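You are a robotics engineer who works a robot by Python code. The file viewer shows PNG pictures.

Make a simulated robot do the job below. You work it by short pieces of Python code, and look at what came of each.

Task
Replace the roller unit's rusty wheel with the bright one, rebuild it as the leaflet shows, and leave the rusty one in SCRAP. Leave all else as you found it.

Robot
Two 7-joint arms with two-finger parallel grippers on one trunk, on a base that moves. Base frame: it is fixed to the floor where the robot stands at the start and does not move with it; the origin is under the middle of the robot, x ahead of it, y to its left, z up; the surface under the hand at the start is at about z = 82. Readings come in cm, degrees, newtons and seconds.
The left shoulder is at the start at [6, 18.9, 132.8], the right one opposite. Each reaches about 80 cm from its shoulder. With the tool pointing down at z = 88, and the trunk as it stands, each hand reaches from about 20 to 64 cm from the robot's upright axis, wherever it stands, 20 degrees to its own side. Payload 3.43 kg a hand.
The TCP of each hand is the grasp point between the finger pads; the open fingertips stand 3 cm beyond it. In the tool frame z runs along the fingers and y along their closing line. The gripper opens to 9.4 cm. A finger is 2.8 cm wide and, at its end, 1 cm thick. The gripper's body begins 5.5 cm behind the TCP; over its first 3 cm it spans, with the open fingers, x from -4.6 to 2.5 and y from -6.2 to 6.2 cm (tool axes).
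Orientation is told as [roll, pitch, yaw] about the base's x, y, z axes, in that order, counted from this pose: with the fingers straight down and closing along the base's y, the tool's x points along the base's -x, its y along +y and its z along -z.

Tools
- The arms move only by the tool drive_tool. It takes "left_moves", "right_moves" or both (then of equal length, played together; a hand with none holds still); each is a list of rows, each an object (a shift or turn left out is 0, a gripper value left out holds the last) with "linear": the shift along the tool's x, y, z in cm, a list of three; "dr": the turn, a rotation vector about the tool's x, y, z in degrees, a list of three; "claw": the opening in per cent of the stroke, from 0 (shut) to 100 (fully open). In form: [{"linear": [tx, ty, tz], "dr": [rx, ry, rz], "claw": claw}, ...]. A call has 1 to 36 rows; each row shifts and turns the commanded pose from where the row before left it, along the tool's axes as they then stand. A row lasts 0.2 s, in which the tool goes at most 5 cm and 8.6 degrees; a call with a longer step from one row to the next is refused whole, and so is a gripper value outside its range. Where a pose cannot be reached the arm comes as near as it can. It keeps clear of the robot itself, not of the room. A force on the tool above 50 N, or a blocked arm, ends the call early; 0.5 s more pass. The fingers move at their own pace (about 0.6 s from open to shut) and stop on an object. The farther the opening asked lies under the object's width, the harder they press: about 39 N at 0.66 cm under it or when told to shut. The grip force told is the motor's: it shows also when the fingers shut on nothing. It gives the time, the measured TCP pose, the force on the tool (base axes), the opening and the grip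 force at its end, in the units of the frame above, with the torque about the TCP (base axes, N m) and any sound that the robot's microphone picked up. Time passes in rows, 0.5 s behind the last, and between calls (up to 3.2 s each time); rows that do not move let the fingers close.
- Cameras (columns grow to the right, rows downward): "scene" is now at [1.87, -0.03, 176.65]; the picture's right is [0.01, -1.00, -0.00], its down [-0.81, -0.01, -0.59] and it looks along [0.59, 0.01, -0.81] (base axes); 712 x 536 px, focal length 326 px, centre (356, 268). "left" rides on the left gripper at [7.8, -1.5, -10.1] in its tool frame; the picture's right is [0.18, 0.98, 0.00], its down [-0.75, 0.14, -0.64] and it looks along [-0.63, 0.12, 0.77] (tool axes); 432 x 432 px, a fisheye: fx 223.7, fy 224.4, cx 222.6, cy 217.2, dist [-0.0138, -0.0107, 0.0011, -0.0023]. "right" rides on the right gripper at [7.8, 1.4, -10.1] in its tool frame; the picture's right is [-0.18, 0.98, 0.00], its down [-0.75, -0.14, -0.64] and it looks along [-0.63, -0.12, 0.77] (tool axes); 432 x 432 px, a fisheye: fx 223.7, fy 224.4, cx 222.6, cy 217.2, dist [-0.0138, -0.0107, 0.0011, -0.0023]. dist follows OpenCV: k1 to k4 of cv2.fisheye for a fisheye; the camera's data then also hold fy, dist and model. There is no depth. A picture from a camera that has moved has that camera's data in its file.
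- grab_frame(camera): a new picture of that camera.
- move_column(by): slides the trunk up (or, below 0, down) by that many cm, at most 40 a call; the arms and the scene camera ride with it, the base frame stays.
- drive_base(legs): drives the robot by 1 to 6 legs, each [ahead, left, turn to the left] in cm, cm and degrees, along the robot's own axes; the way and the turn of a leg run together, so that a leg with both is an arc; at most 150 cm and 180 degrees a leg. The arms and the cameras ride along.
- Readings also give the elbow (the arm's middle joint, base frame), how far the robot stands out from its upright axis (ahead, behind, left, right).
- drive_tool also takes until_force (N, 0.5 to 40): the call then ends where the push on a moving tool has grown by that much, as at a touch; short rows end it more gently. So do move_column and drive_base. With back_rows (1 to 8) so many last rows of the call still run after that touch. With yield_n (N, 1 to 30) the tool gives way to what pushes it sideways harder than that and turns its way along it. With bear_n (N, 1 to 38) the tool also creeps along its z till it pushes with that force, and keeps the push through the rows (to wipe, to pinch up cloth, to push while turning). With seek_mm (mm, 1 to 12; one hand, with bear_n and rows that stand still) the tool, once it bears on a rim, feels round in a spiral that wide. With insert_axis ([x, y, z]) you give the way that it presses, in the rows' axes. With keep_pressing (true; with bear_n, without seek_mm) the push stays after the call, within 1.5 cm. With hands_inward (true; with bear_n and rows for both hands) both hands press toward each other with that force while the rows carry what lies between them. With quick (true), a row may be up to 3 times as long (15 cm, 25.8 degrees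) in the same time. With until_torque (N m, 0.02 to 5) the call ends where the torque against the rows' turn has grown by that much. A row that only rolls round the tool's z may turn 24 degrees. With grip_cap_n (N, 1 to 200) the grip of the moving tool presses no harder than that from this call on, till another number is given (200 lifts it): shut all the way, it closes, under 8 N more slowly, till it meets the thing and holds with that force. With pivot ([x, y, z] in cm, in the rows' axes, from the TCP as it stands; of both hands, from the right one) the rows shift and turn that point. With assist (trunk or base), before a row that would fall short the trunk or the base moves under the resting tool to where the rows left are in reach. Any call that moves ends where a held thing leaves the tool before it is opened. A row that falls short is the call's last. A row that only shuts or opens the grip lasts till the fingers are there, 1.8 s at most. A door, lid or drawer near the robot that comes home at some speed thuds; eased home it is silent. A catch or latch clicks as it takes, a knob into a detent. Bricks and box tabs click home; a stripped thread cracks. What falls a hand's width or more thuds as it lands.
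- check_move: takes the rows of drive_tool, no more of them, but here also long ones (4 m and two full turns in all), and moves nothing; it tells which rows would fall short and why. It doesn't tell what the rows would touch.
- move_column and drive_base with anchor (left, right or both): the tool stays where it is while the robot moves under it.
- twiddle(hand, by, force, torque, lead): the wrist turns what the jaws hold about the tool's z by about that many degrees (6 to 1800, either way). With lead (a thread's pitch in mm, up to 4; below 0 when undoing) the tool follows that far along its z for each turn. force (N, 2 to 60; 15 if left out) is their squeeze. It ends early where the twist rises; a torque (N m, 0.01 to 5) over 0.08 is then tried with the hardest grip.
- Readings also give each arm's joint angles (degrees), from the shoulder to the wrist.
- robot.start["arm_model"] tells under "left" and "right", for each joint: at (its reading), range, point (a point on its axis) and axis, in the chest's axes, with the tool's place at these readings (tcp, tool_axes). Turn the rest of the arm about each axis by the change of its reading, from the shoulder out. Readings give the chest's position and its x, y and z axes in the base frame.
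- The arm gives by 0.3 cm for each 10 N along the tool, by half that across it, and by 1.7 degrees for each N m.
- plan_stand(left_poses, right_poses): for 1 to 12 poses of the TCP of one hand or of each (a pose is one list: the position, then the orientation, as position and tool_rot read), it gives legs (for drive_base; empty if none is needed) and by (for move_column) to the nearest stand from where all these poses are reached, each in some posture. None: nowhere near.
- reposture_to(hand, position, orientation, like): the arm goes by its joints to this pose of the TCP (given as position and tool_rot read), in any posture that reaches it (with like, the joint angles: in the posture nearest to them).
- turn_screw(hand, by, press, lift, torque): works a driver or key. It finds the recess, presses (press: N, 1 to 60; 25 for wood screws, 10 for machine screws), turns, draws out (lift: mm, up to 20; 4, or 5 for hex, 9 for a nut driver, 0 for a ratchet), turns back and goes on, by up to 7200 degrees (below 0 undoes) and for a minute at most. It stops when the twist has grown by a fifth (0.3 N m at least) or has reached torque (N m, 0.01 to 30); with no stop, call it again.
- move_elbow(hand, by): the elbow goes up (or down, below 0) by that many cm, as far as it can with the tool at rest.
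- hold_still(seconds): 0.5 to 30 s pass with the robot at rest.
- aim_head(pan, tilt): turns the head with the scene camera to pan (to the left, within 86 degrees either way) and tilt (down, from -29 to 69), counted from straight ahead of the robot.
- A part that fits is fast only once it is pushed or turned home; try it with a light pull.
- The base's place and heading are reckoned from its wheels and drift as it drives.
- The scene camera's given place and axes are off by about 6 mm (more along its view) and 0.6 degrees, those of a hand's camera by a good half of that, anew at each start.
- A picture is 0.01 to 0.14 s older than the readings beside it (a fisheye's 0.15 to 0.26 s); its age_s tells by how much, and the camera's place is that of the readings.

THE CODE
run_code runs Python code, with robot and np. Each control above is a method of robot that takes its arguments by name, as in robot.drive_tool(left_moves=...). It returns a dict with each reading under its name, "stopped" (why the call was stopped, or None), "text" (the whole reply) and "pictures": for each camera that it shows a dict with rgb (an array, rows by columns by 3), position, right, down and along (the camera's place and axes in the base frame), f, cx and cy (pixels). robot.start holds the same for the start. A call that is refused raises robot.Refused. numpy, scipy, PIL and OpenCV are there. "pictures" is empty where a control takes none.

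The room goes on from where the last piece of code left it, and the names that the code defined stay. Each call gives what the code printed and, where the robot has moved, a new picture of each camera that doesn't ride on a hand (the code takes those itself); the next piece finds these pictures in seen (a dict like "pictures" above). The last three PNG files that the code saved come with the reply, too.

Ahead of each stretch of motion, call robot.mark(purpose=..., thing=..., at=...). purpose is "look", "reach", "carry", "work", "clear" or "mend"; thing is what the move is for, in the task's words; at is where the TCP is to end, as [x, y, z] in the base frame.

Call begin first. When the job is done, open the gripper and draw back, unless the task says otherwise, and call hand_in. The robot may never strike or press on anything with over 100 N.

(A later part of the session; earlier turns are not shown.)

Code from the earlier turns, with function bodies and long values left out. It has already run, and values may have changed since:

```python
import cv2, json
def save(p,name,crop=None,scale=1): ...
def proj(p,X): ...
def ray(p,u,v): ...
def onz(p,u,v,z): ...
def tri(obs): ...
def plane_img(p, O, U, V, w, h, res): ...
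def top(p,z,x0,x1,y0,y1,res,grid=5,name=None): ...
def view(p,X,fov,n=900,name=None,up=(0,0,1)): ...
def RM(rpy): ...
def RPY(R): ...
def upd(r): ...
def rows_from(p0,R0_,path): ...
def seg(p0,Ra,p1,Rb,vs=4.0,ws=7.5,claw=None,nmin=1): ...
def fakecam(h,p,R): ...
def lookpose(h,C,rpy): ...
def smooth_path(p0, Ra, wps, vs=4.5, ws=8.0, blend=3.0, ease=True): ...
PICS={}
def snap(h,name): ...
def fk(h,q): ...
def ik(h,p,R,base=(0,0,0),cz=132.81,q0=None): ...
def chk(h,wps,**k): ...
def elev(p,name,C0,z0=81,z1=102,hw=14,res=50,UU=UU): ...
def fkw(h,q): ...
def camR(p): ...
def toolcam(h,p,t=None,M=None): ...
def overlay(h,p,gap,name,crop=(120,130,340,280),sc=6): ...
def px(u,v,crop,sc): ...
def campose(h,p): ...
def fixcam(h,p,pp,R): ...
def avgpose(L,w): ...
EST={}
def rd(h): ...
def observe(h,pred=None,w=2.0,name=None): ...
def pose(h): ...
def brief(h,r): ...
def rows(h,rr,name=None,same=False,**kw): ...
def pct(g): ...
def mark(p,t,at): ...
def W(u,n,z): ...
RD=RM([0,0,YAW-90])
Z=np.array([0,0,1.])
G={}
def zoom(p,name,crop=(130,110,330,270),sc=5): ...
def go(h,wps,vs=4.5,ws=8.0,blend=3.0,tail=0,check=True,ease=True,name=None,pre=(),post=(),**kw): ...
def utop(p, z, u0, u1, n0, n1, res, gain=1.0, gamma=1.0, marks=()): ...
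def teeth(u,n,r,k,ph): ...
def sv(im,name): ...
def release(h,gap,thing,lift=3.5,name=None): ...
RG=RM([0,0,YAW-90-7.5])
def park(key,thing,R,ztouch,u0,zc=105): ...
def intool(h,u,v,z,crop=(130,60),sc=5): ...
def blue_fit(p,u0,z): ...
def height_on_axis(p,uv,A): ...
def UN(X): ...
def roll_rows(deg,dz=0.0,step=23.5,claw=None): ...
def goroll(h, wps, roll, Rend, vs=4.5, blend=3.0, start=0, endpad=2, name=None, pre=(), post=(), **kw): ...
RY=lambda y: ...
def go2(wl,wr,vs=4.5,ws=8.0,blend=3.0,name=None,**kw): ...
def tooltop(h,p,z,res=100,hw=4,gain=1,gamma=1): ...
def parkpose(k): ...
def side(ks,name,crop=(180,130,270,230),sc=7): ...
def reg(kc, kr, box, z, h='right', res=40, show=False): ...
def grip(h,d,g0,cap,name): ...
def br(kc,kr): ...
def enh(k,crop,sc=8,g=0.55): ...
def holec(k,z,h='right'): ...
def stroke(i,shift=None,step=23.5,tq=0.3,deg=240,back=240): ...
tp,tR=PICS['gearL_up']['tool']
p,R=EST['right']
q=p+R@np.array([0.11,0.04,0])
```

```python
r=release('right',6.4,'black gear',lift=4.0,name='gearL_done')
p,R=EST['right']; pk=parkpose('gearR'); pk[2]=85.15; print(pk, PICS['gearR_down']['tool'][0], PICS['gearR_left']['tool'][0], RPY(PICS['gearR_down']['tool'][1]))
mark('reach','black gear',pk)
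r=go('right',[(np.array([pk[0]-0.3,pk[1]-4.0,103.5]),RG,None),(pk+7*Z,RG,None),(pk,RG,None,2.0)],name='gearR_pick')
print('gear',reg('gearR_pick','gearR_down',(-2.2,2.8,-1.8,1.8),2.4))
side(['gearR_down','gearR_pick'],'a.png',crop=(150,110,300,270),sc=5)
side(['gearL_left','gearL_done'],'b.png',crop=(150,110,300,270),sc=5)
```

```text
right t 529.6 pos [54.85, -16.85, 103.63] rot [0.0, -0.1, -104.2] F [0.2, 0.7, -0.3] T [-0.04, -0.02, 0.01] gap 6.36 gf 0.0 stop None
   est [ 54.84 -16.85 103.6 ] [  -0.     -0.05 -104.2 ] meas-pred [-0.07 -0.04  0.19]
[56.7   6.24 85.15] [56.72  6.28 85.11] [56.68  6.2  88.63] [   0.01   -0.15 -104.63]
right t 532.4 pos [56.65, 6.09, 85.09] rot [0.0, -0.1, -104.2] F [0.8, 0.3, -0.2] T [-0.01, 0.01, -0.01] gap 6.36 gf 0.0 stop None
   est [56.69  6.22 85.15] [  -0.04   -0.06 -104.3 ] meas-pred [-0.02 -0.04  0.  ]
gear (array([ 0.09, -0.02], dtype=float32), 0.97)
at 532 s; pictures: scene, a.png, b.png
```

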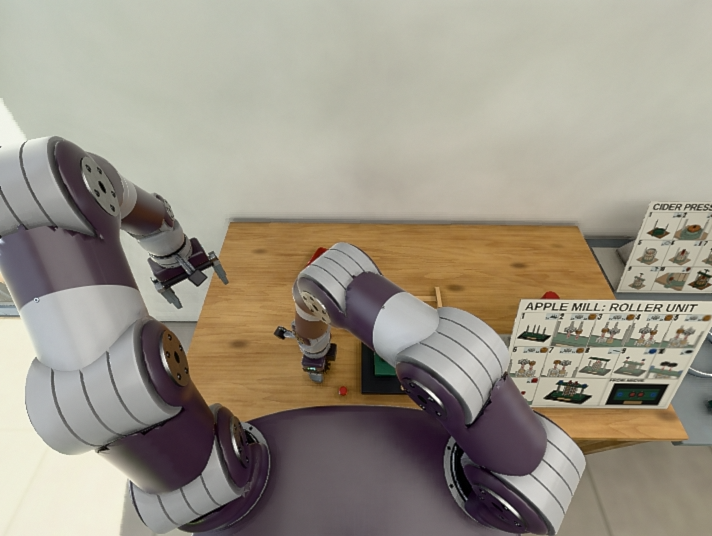

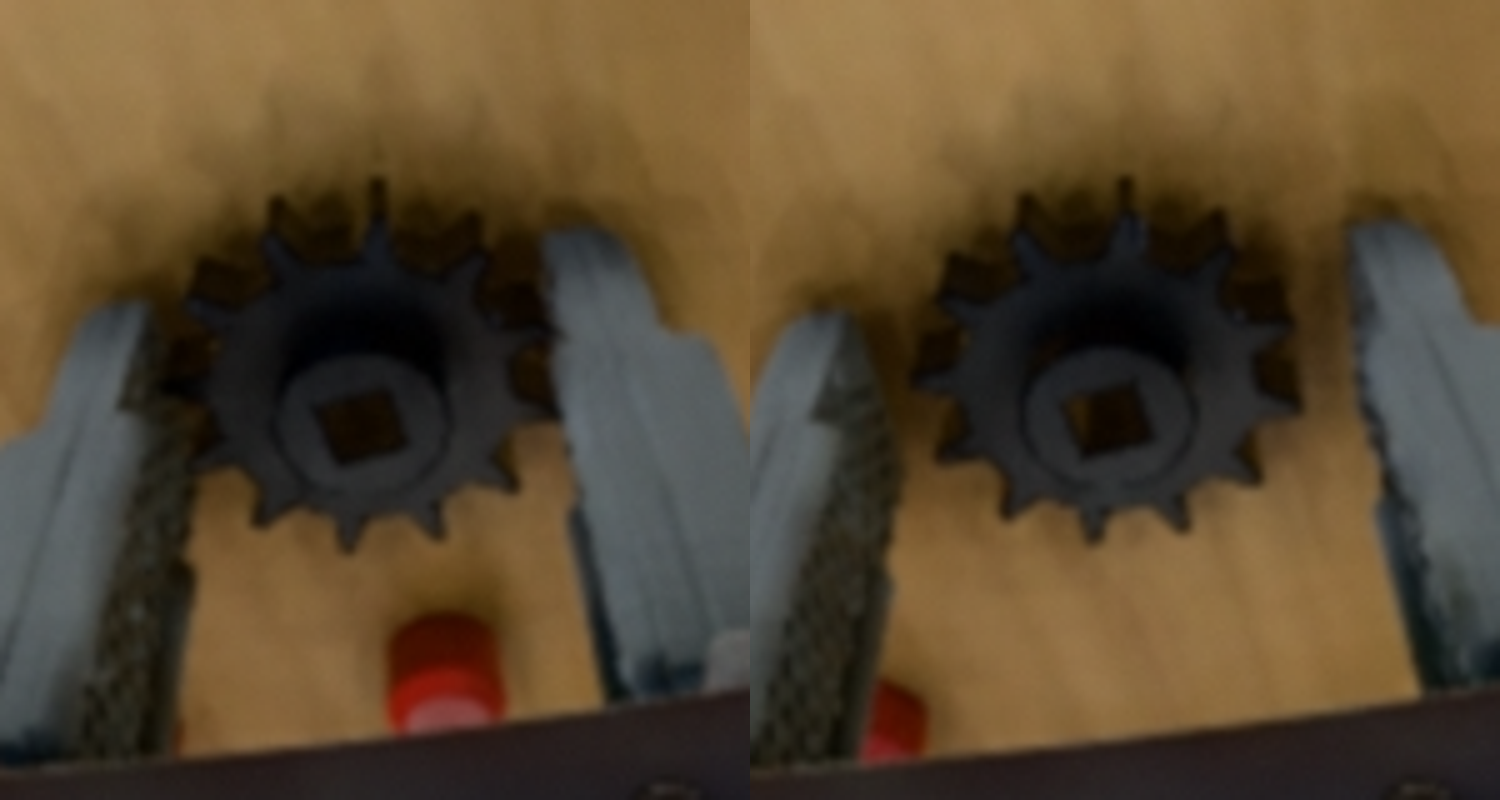

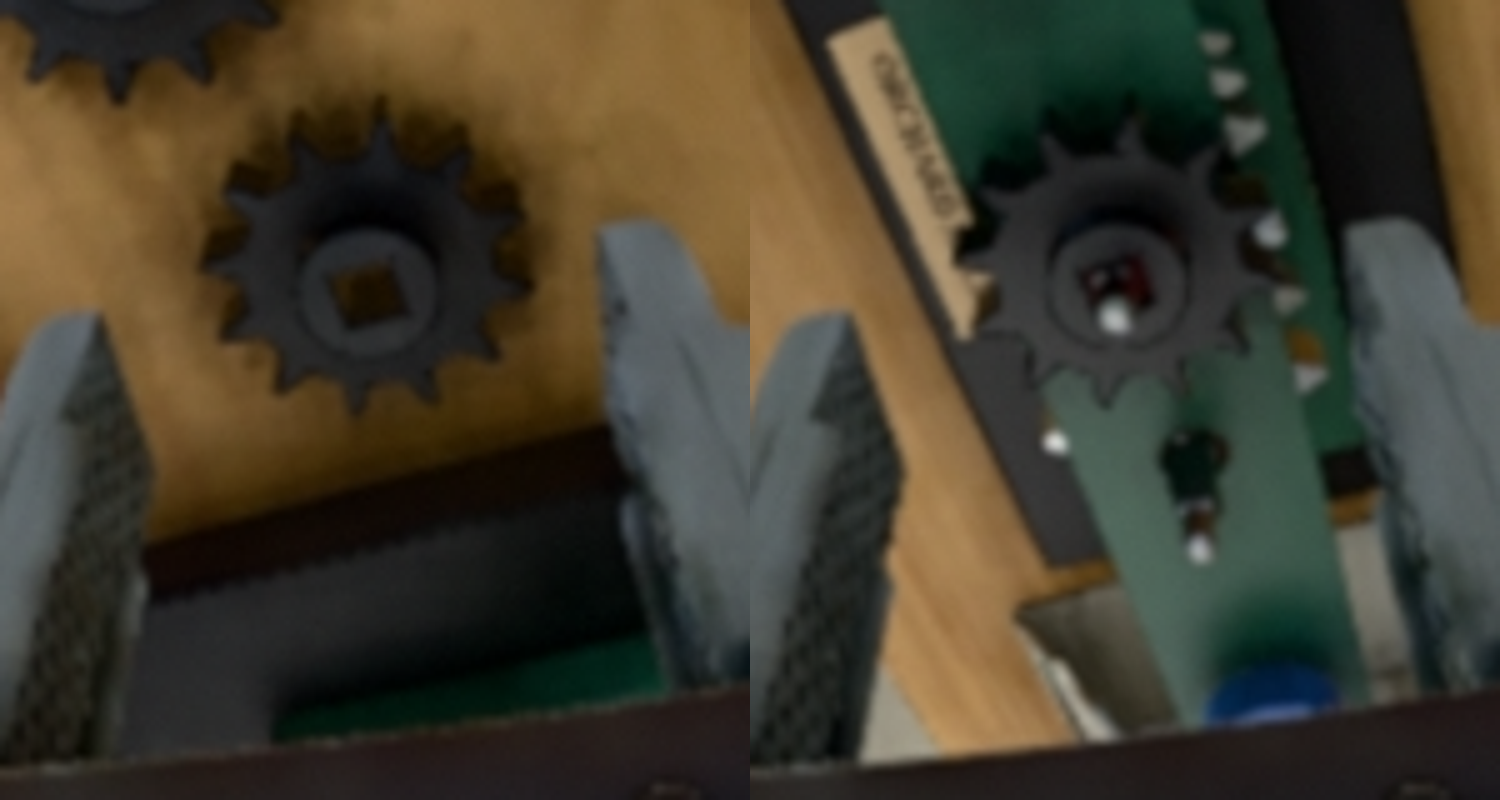

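```python
r=grip('right',[0.09,-0.02,0.03],6.4,25,'gearR_regrip')
print('gear',reg('gearR_regrip','gearR_down',(-2.2,2.8,-1.8,1.8),2.4))
p,R=EST['right']; tp,tR=PICS['gearR_up']['tool']; print(tp,RPY(tR))
mark('carry','black gear',G['gearR_m'][0])
r=go('right',[(p+np.array([0,0,8.]),RG,None),(np.array([p[0]-0.3,p[1]-5,104.5]),RG,None),(np.array([tp[0],tp[1],104.8]),RG,None),(tp,RG,None,1.5)],name='gearR_over')
print('held',reg('gearR_over','gearR_up',(-2.2,2.8,-1.8,1.8),2.4))
print('gearL',reg('gearR_over','gearR_up',(2.8,7,-3,1.8),6.0))
print('nutL',reg('gearR_over','gearR_up',(9.5,13,-3.5,0.5),5.6))
print('label',reg('gearR_over','gearR_up',(0,7,-7.5,-3.5),19.0))
print('nutR',reg('gearR_over','gearR_up',(-8.5,-5,-0.5,2.5),5.6))
side(['gearR_up','gearR_over'],'a.png',crop=(140,70,310,270),sc=4)
```

```text
right t 533.6 pos [56.73, 6.32, 85.15] rot [0.0, -0.2, -104.8] F [0.8, 0.1, 1.5] T [-0.06, 0.01, 0.02] gap 5.01 gf 23.1 stop None
   > left_mean force: [-0.1, -0.46, -0.15]
   > right_mean force: [0.9, 0.0, 2.27]
   est [56.7   6.32 85.17] [  -0.     -0.13 -104.52] meas-pred [0.01 0.01 0.09]
gear (array([-0.1 ,  0.01], dtype=float32), 0.98)
[ 54.27 -21.51 103.59] [  -0.      0.01 -104.22]
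right t 536.4 pos [54.17, -21.46, 103.57] rot [0.0, 0.0, -104.5] F [0.3, 0.2, -1.5] T [0.01, -0.01, 0.0] gap 4.97 gf 22.3 stop None
   est [ 54.25 -21.48 103.57] [   0.02    0.02 -104.49] meas-pred [-0.05  0.06 -0.03]
held (array([-0.08,  0.02], dtype=float32), 0.96)
gearL (array([0.02, 0.13], dtype=float32), 0.95)
nutL (array([0.02, 0.07], dtype=float32), 0.98)
label (array([-0.01,  0.19], dtype=float32), 0.98)
nutR (array([-0.01,  0.19], dtype=float32), 0.98)
at 536 s; pictures: scene, a.png
```

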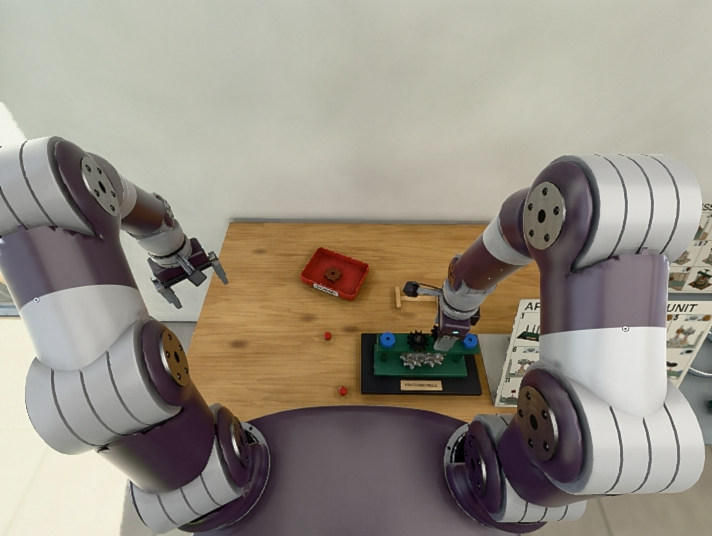

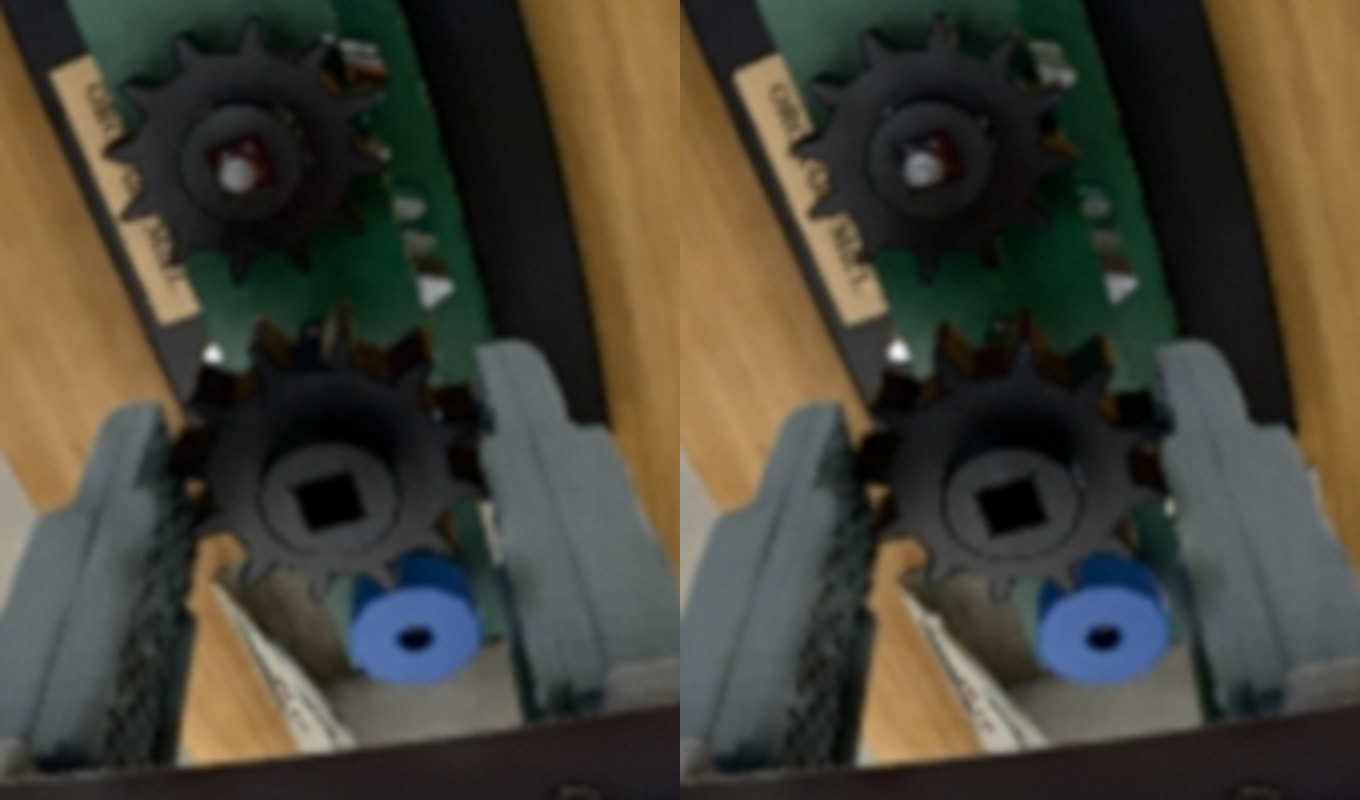

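```python
print('pinL',reg('gearR_over','gearR_up',(4.0,4.9,-1.05,-0.15),4.25))
print('bridge edge r',reg('gearR_over','gearR_up',(0.5,2.5,0.5,2.8),7.1))
print('bridge edge l',reg('gearR_over','gearR_up',(7.5,10,-4,1.5),7.1))
print('base',reg('gearR_over','gearR_up',(-4,12,3,8),19.0))
sv(np.hstack([tooltop('right',PICS[k],4.25,res=70,hw=6,gain=1.5,gamma=0.7) for k in ['gearR_up','gearR_over']]),'a.png')
```

```text
pinL (array([0.08, 0.1 ], dtype=float32), 0.99)
bridge edge r (array([0.05, 0.14], dtype=float32), 0.97)
bridge edge l (array([0.05, 0.13], dtype=float32), 0.98)
base (array([0.09, 0.12], dtype=float32), 0.99)
at 536 s; pictures: a.png
```

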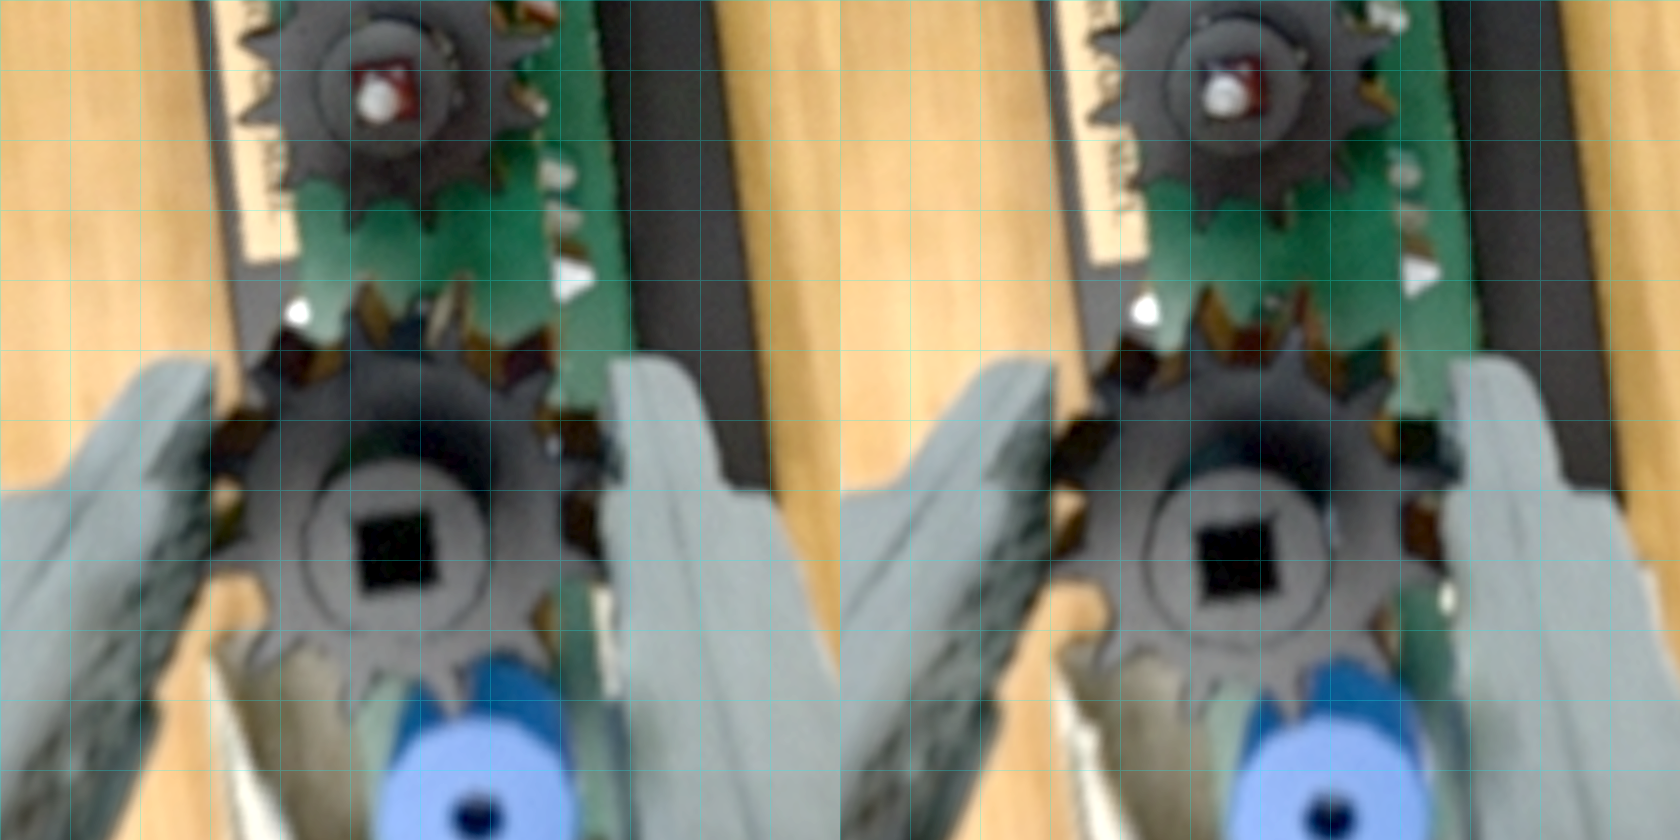

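```python
p,R=EST['right']; q=p+R@np.array([0.11,0.08,0]); print(q)
mark('carry','black gear',[q[0],q[1],99.6])
r=go('right',[(np.array([q[0],q[1],102.9]),RG,None,0.6),(np.array([q[0],q[1],99.5]),RG,None,0.5)],blend=0.3,until_force=6,name='gearR_in')
side(['gearR_grip','gearR_in'],'a.png',crop=(150,70,300,260),sc=5)
```

```text
[ 54.35 -21.39 103.57]
right t 538.9 pos [54.38, -21.35, 99.76] rot [0.0, 0.1, -104.4] F [0.3, 2.9, -1.5] T [0.03, -0.04, 0.03] gap 4.97 gf 23.2 stop stopped in row 9 (right hand): the force on the tool changed by as much as was asked; the commanded pose now lies on the row's line, as far along as the tool got
   > stopped in row 9 (right hand): the force on the tool changed by as much as was asked; the commanded pose now lies on the row's line, as far along as the tool got
   est [ 54.37 -21.34  99.72] [   0.07    0.12 -104.51] meas-pred None
at 539 s; pictures: scene, a.png
```

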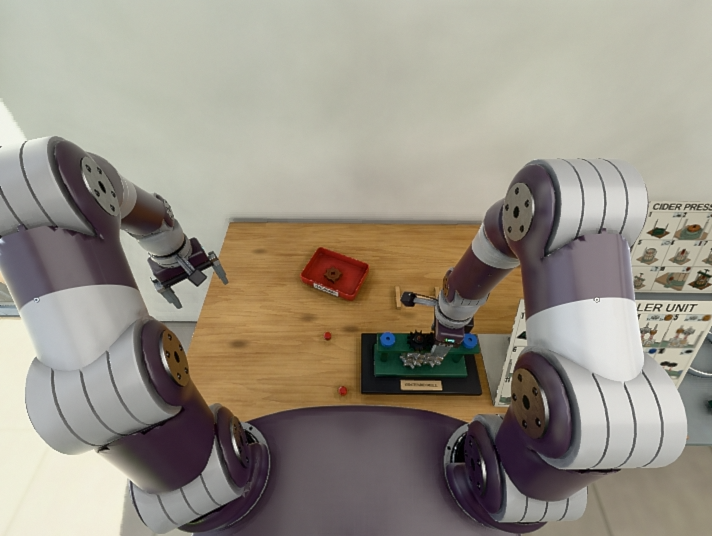

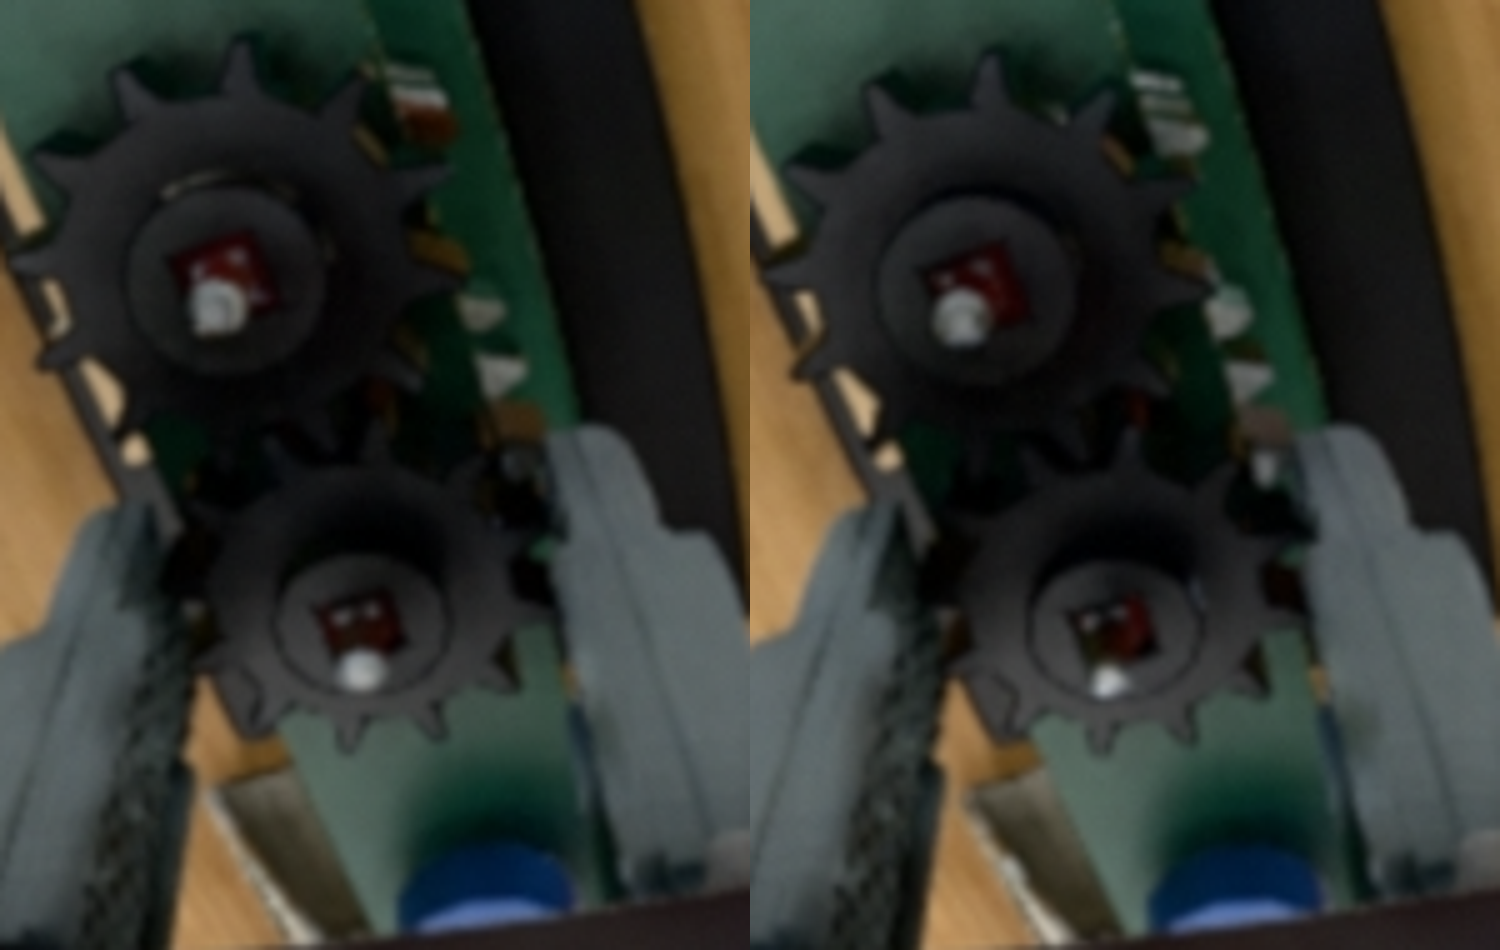

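```python
r=release('right',6.4,'black gear',lift=4.0,name='gearR_done')
p,R=EST['right']; pk=parkpose('capR'); pk[2]=85.17; print(pk, PICS['capR_down']['tool'][0], PICS['capR_left']['tool'][0], RPY(PICS['capR_down']['tool'][1]))
mark('reach','red cap',pk)
r=go('right',[(np.array([pk[0]+0.8,pk[1]-3.0,103.5]),RD,pct(4.2)),(pk+7*Z,RD,None),(pk,RD,None,2.0)],name='capR_pick')
print('cap',reg('capR_pick','capR_down',(-1.0,1.8,-0.75,0.75),1.6))
side(['capR_down','capR_pick'],'a.png',crop=(170,130,280,250),sc=6)
side(['gearR_up','gearR_done'],'b.png',crop=(140,60,300,250),sc=5)
```

```text
right t 540.2 pos [54.31, -21.46, 103.74] rot [0.1, 0.1, -104.4] F [-0.2, 0.2, -0.1] T [0.0, 0.01, 0.0] gap 6.4 gf 0.0 stop None
   est [ 54.31 -21.39 103.7 ] [   0.07    0.14 -104.48] meas-pred [-0.12 -0.1  -0.04]
[49.52  0.99 85.17] [49.52  1.02 85.13] [49.53  0.96 89.08] [  0.15  -0.19 -96.73]
right t 543.0 pos [49.43, 1.0, 85.03] rot [0.0, 0.0, -96.9] F [-0.4, 0.1, -0.3] T [0.03, -0.02, 0.03] gap 4.18 gf 0.1 stop None
   est [49.49  0.98 85.15] [  0.02   0.01 -96.89] meas-pred [-0.06 -0.02 -0.04]
cap (array([ 0.11, -0.05], dtype=float32), 0.73)
at 543 s; pictures: scene, a.png, b.png
```

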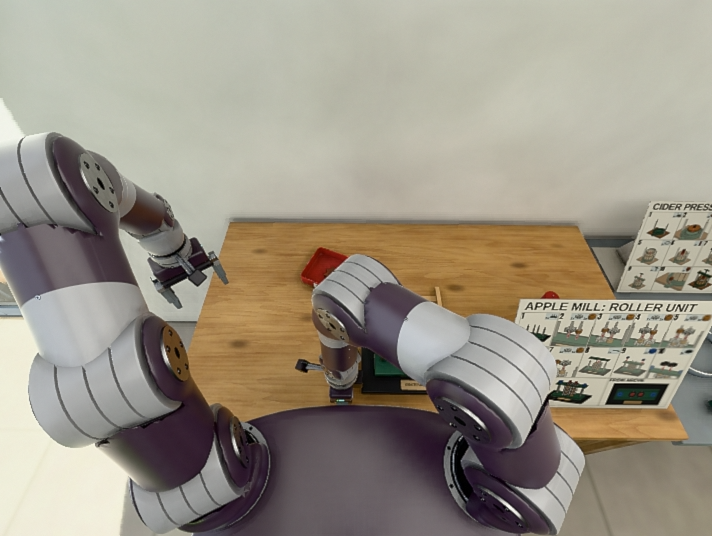

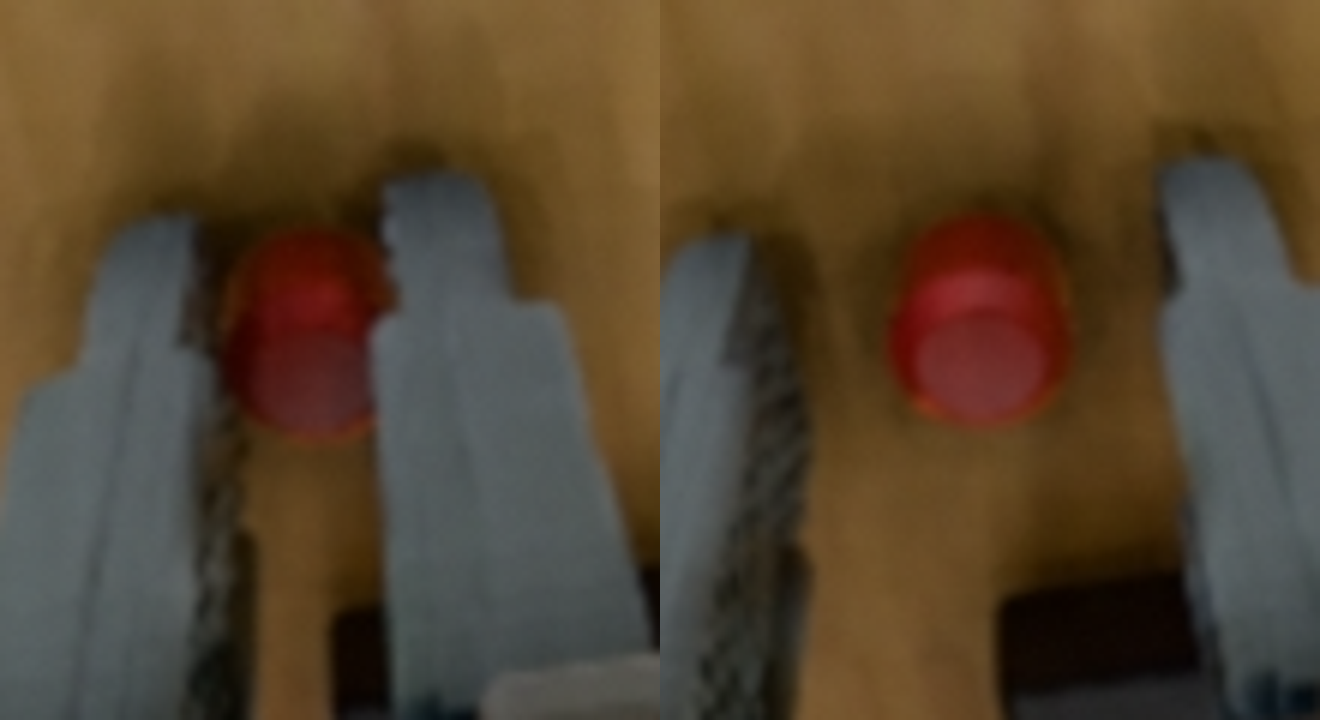

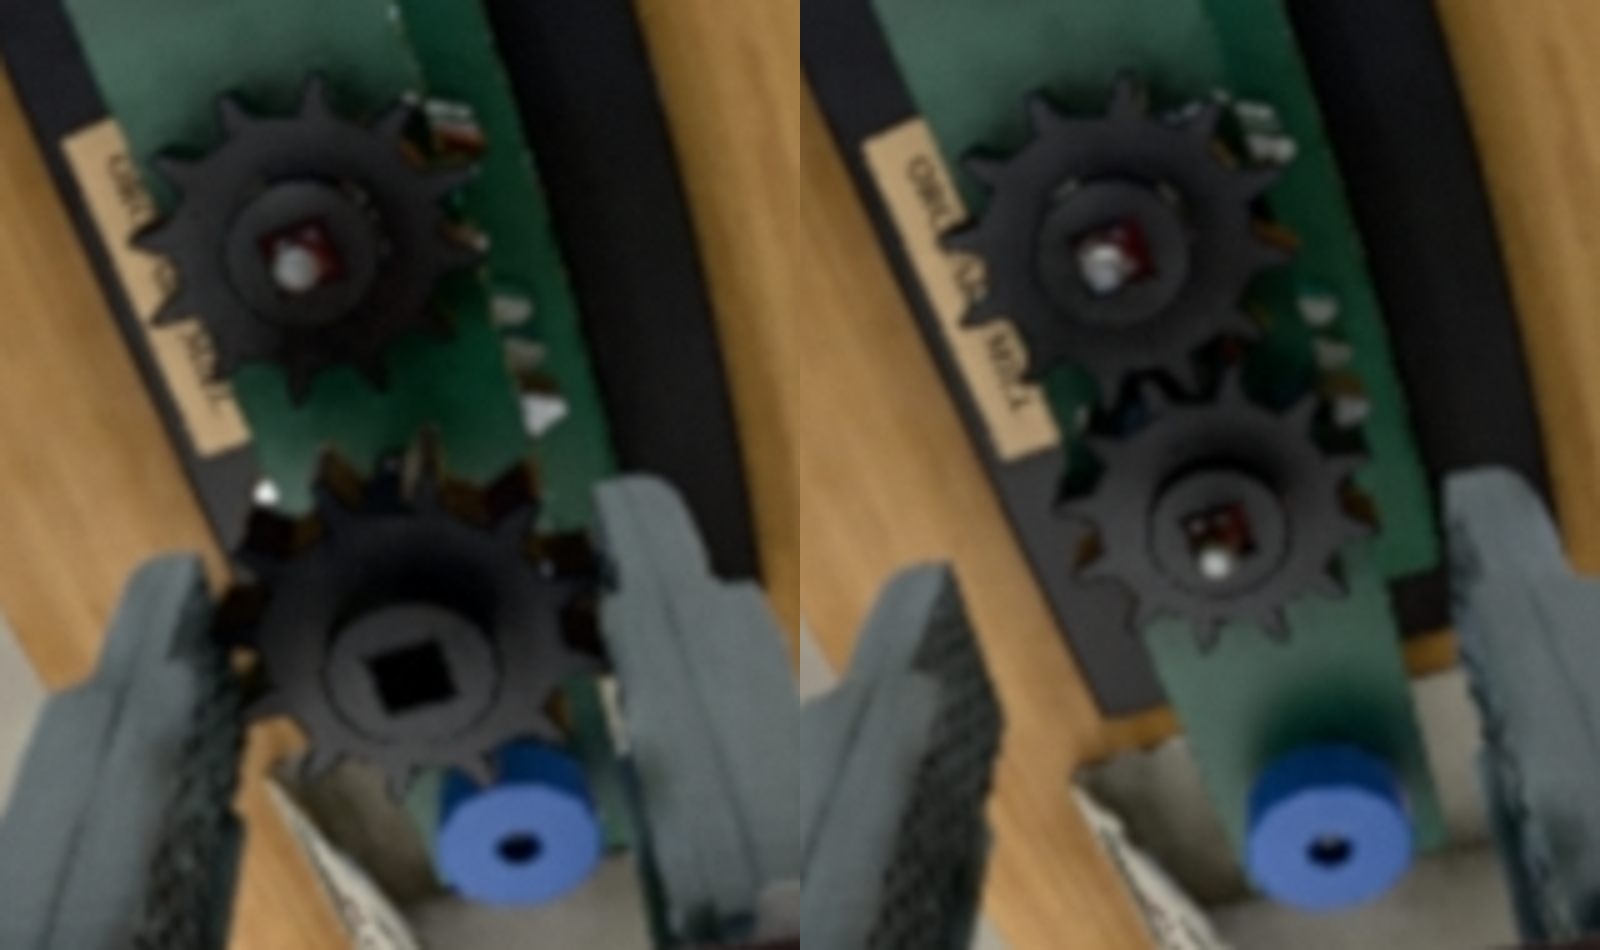

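```python
r=grip('right',[0.08,0.0,0.0],4.2,35,'capR_regrip')
print('cap',reg('capR_regrip','capR_down',(-1.0,1.8,-0.75,0.75),1.6))
p,R=EST['right']; tp,tR=PICS['capR_up']['tool']; print(tp,RPY(tR), PICS['capR_grip']['tool'][0], PICS['capR_pre']['tool'][0])
mark('carry','red cap',G['capR_m'][0])
tgt=np.array([tp[0],tp[1],max(tp[2],103.4)])
r=go('right',[(p+np.array([0,0,8.]),RD,None),(np.array([p[0]+0.6,p[1]-2,105.2]),RD,None),(np.array([tp[0],tp[1],105.4]),RD,None),(tgt,RD,None,1.5)],name='capR_over')
print('held',reg('capR_over','capR_up',(-1.0,1.8,-0.75,0.75),1.6))
side(['capR_up','capR_over'],'a.png',crop=(150,70,300,260),sc=5)
```

```text
right t 544.3 pos [49.53, 0.98, 85.2] rot [-0.1, -0.2, -96.9] F [0.2, 0.2, 0.0] T [-0.03, 0.01, 0.0] gap 1.86 gf 33.4 stop None
   > left_mean force: [0.22, -0.22, 0.12]
   > right_mean force: [0.05, -0.17, -0.54]
   est [49.49  1.07 85.17] [ -0.03  -0.08 -96.92] meas-pred [-0.02  0.01  0.03]
cap (array([-0.05,  0.  ], dtype=float32), 0.98)
[ 54.31 -21.47 103.95] [ -0.22   0.15 -97.03] [ 54.3  -21.49 101.44] [ 54.23 -21.48 101.51]
right t 547.1 pos [54.49, -21.53, 103.97] rot [-0.1, 0.0, -96.8] F [0.2, 0.2, 0.6] T [-0.02, -0.03, 0.0] gap 1.86 gf 33.2 stop None
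   est [ 54.38 -21.45 103.94] [ -0.04  -0.01 -96.86] meas-pred [ 0.15  0.04 -0.  ]
held (array([-0.05, -0.  ], dtype=float32), 0.97)
at 547 s; pictures: scene, a.png
```

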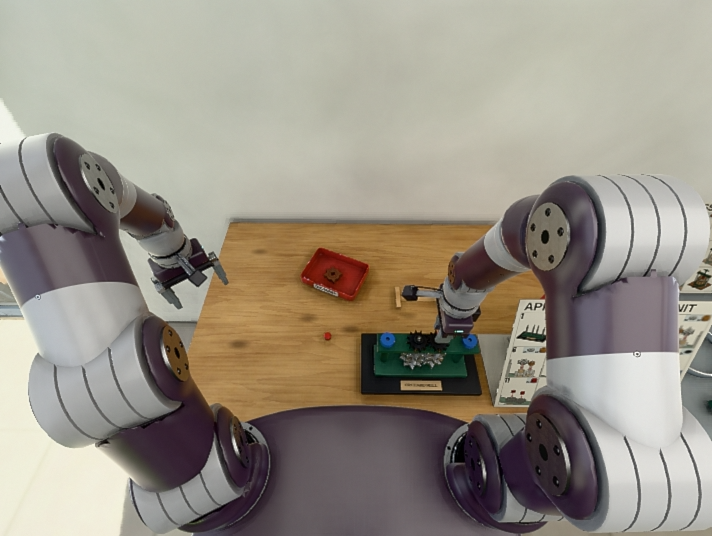

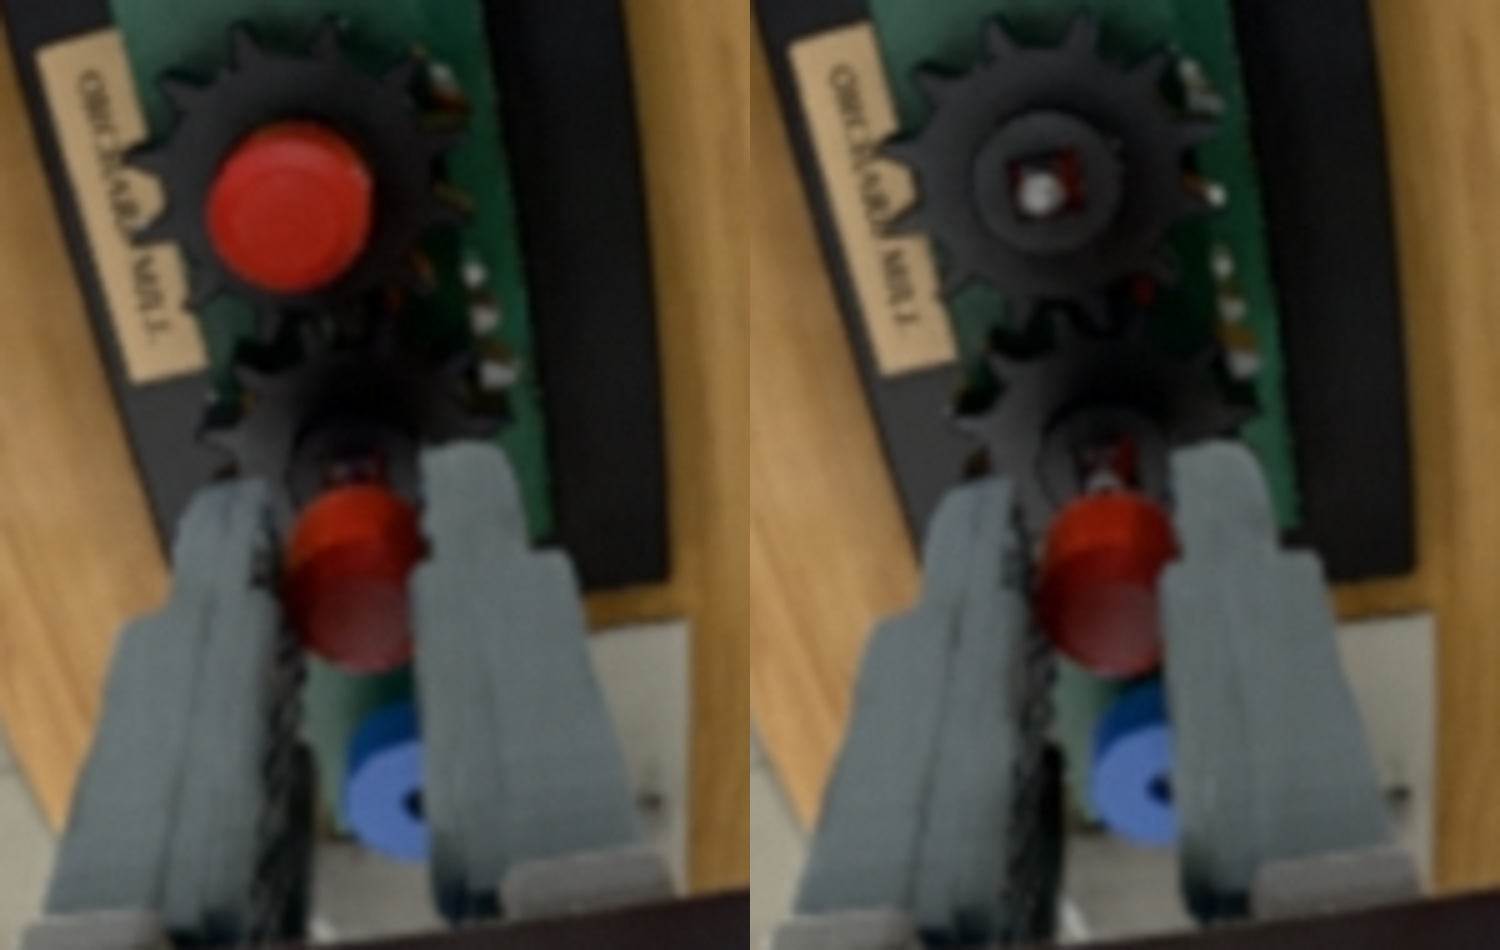

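```python
a,b='capR_over','capR_up'
print('gearL teeth far',reg(a,b,(5.8,7.4,-2.2,2.2),6.6))
print('gearR hub',reg(a,b,(0.3,2.6,-2.2,1.5),6.2))
print('nutL',reg(a,b,(9.5,13,-2,2),5.95))
print('label',reg(a,b,(0,7,-7.5,-3.5),19.4))
print('base corner',reg(a,b,(-16,-10,5,10),19.4))
print('nutR',reg(a,b,(-8.5,-5,-1.5,0.3),5.95))
sv(np.hstack([tooltop('right',PICS[k],103.95-99.4,res=110,hw=3,gain=1.5,gamma=0.7) for k in [b,a]]),'a.png')
sv(np.hstack([tooltop('right',PICS[k],1.45,res=110,hw=3,gain=1.5,gamma=0.7) for k in ['capR_pre','capR_grip']]),'b.png')
```

```text
gearL teeth far (array([0.09, 0.04], dtype=float32), 0.97)
gearR hub (array([0.19, 0.07], dtype=float32), 0.95)
nutL (array([-0.01,  0.06], dtype=float32), 0.98)
label (array([0.21, 0.08], dtype=float32), 0.97)
base corner (array([ 0.31, -0.13], dtype=float32), 1.0)
nutR (array([0.39, 0.02], dtype=float32), 0.98)
at 547 s; pictures: a.png, b.png
```

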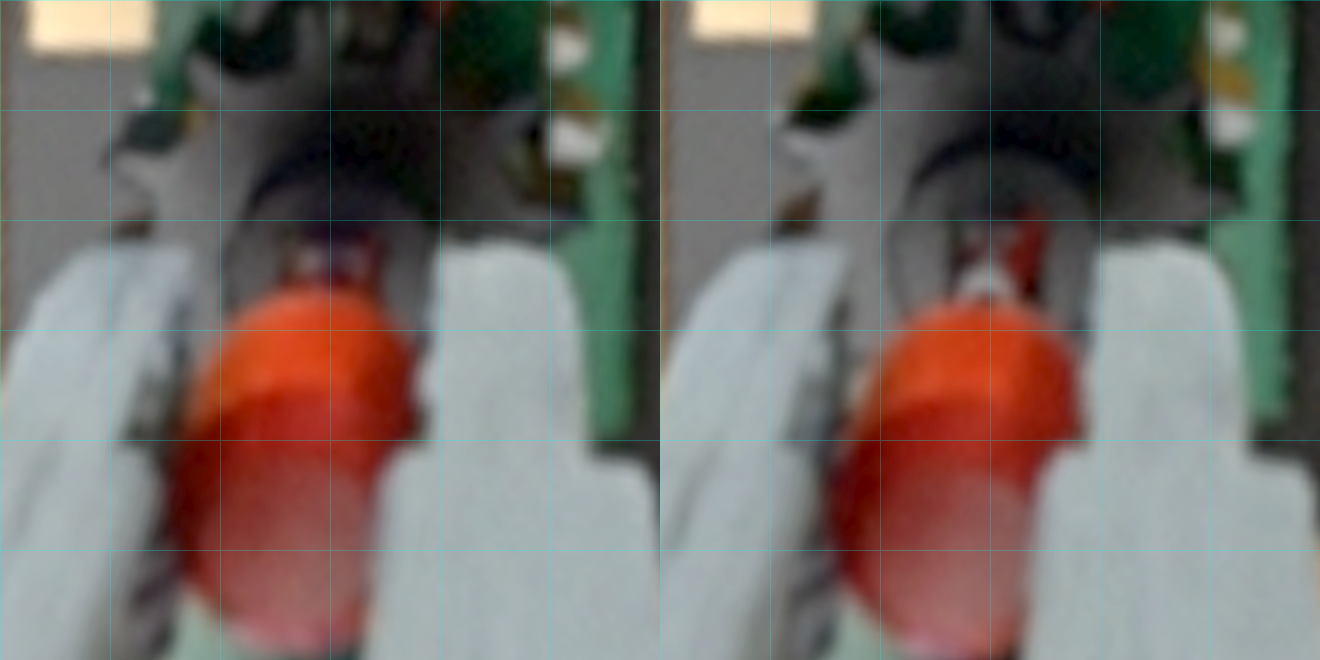

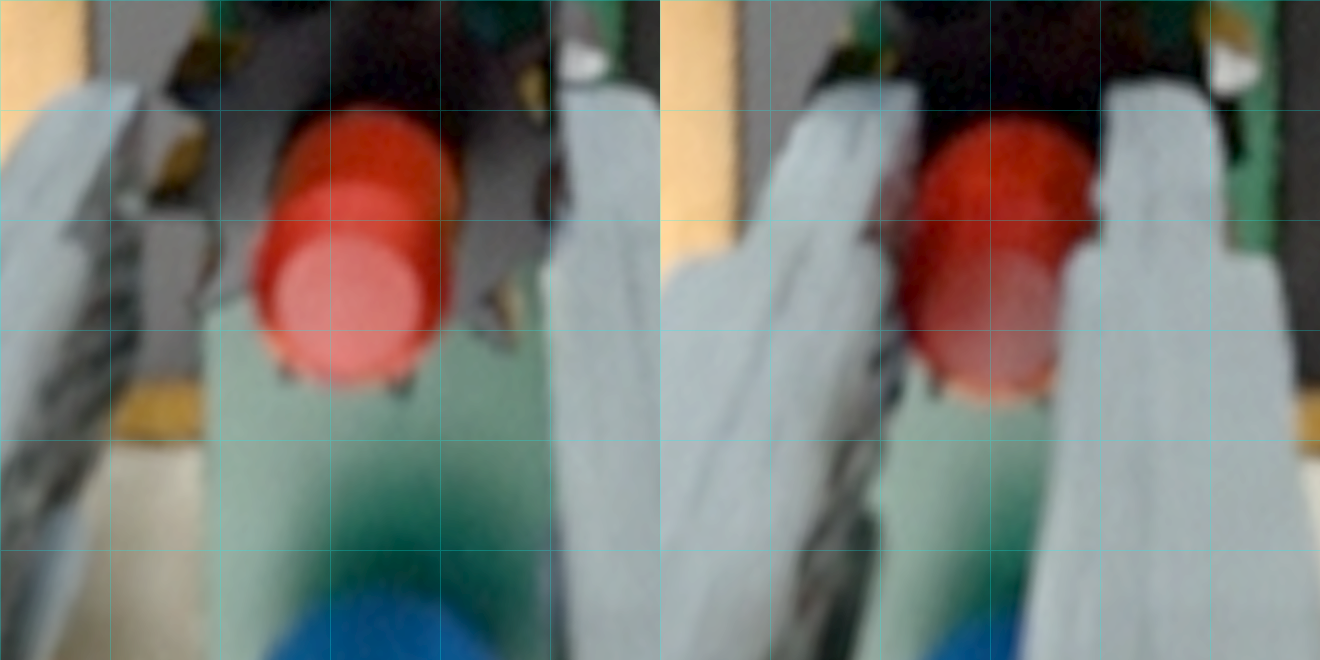

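```python
sv(np.hstack([PICS[k]['rgb'] for k in ['capR_grip','capR_over','gearR_done']]),'a.png')
sv(np.vstack([utop(PICS[k],84.5,-18,18,-9,9,res=30) for k in ['capR_grip','capR_over']]),'b.png')
```

```text
at 547 s; pictures: a.png, b.png
```

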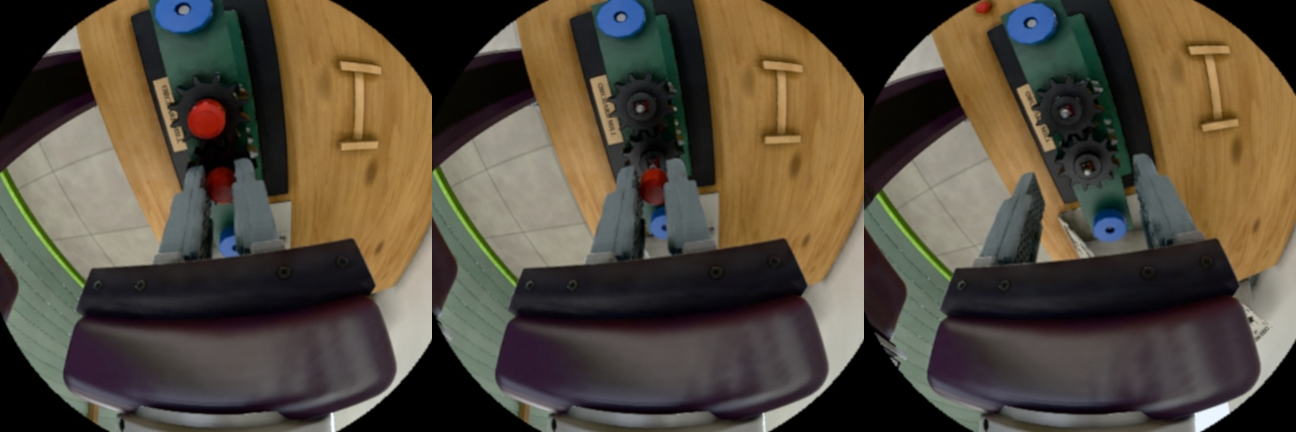

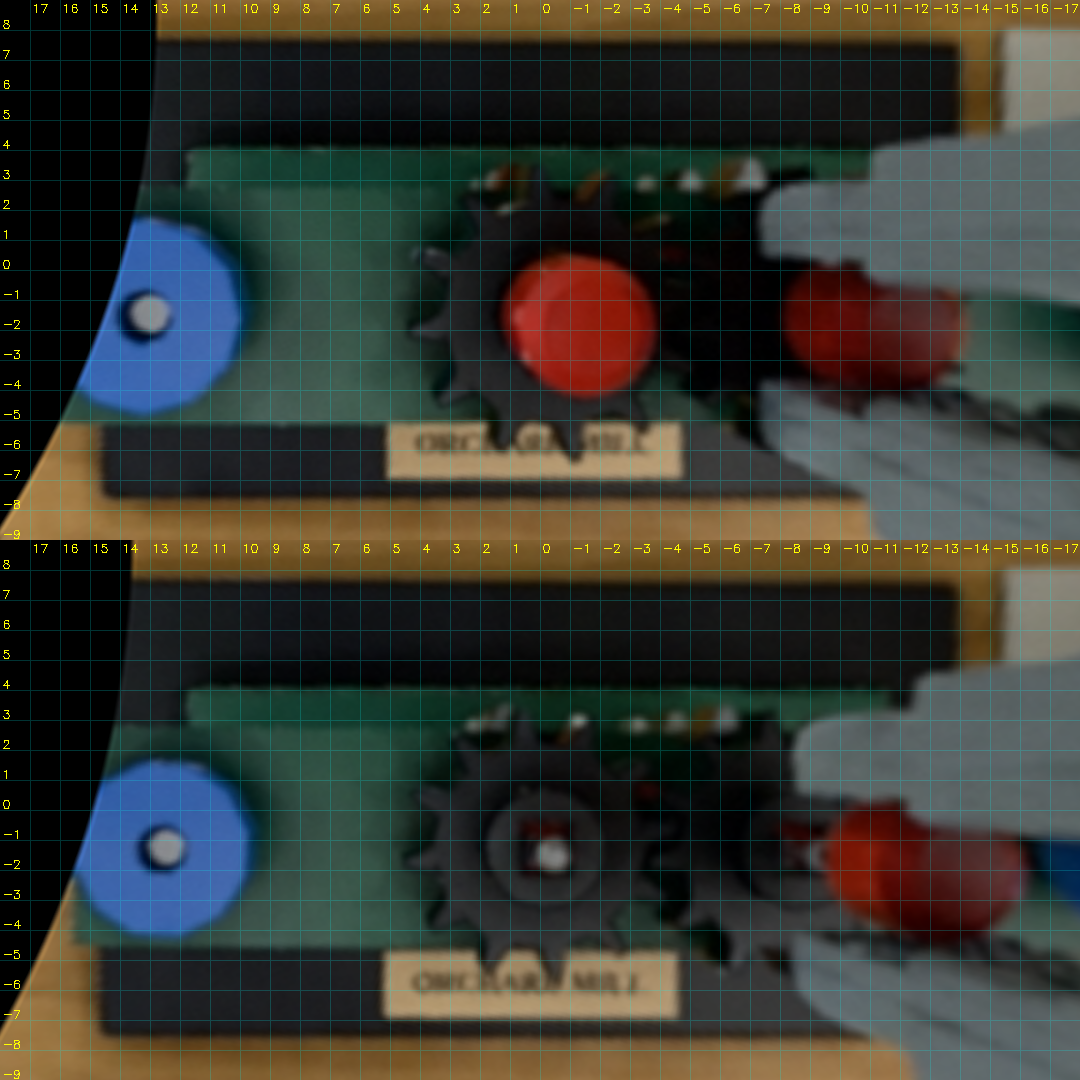

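```python
def tt(k,z,cx,cy,hw=1.25,res=160,gain=1.3,gamma=0.8):
    a=plane_img(toolcam('right',PICS[k]),[cx+hw,cy-hw,z],[0,1,0],[-1,0,0],2*hw,2*hw,res).astype(float)
    a=np.clip(255*(a*gain/255)**gamma,0,255).astype(np.uint8).copy(); n=a.shape[0]
    ov=a.copy()
    for t in np.arange(-1,1.01,0.25):
        c=int(n/2+t*res); cv2.line(ov,(c,0),(c,n),(0,255,255) if abs(t)>0.01 else (255,255,0),1); cv2.line(ov,(0,c),(n,c),(0,255,255) if abs(t)>0.01 else (255,255,0),1)
    return cv2.addWeighted(a,0.65,ov,0.35,0)
c,s=np.cos(np.radians(7.5)),np.sin(np.radians(7.5))
sv(np.vstack([np.hstack([tt('capR_over',4.6,4.5,0),tt('capR_over',4.6,0,0),tt('capR_over',1.45,0,0),tt('capR_over',3.17,0,0)]),
   np.hstack([tt('gearR_done',4.3,4.5*c,-4.5*s),tt('gearR_done',4.3,0,0),tt('capR_grip',1.4,4.5,0),tt('capR_grip',1.4,0,0)])]),'a.png')
```

```text
at 547 s; pictures: a.png
```

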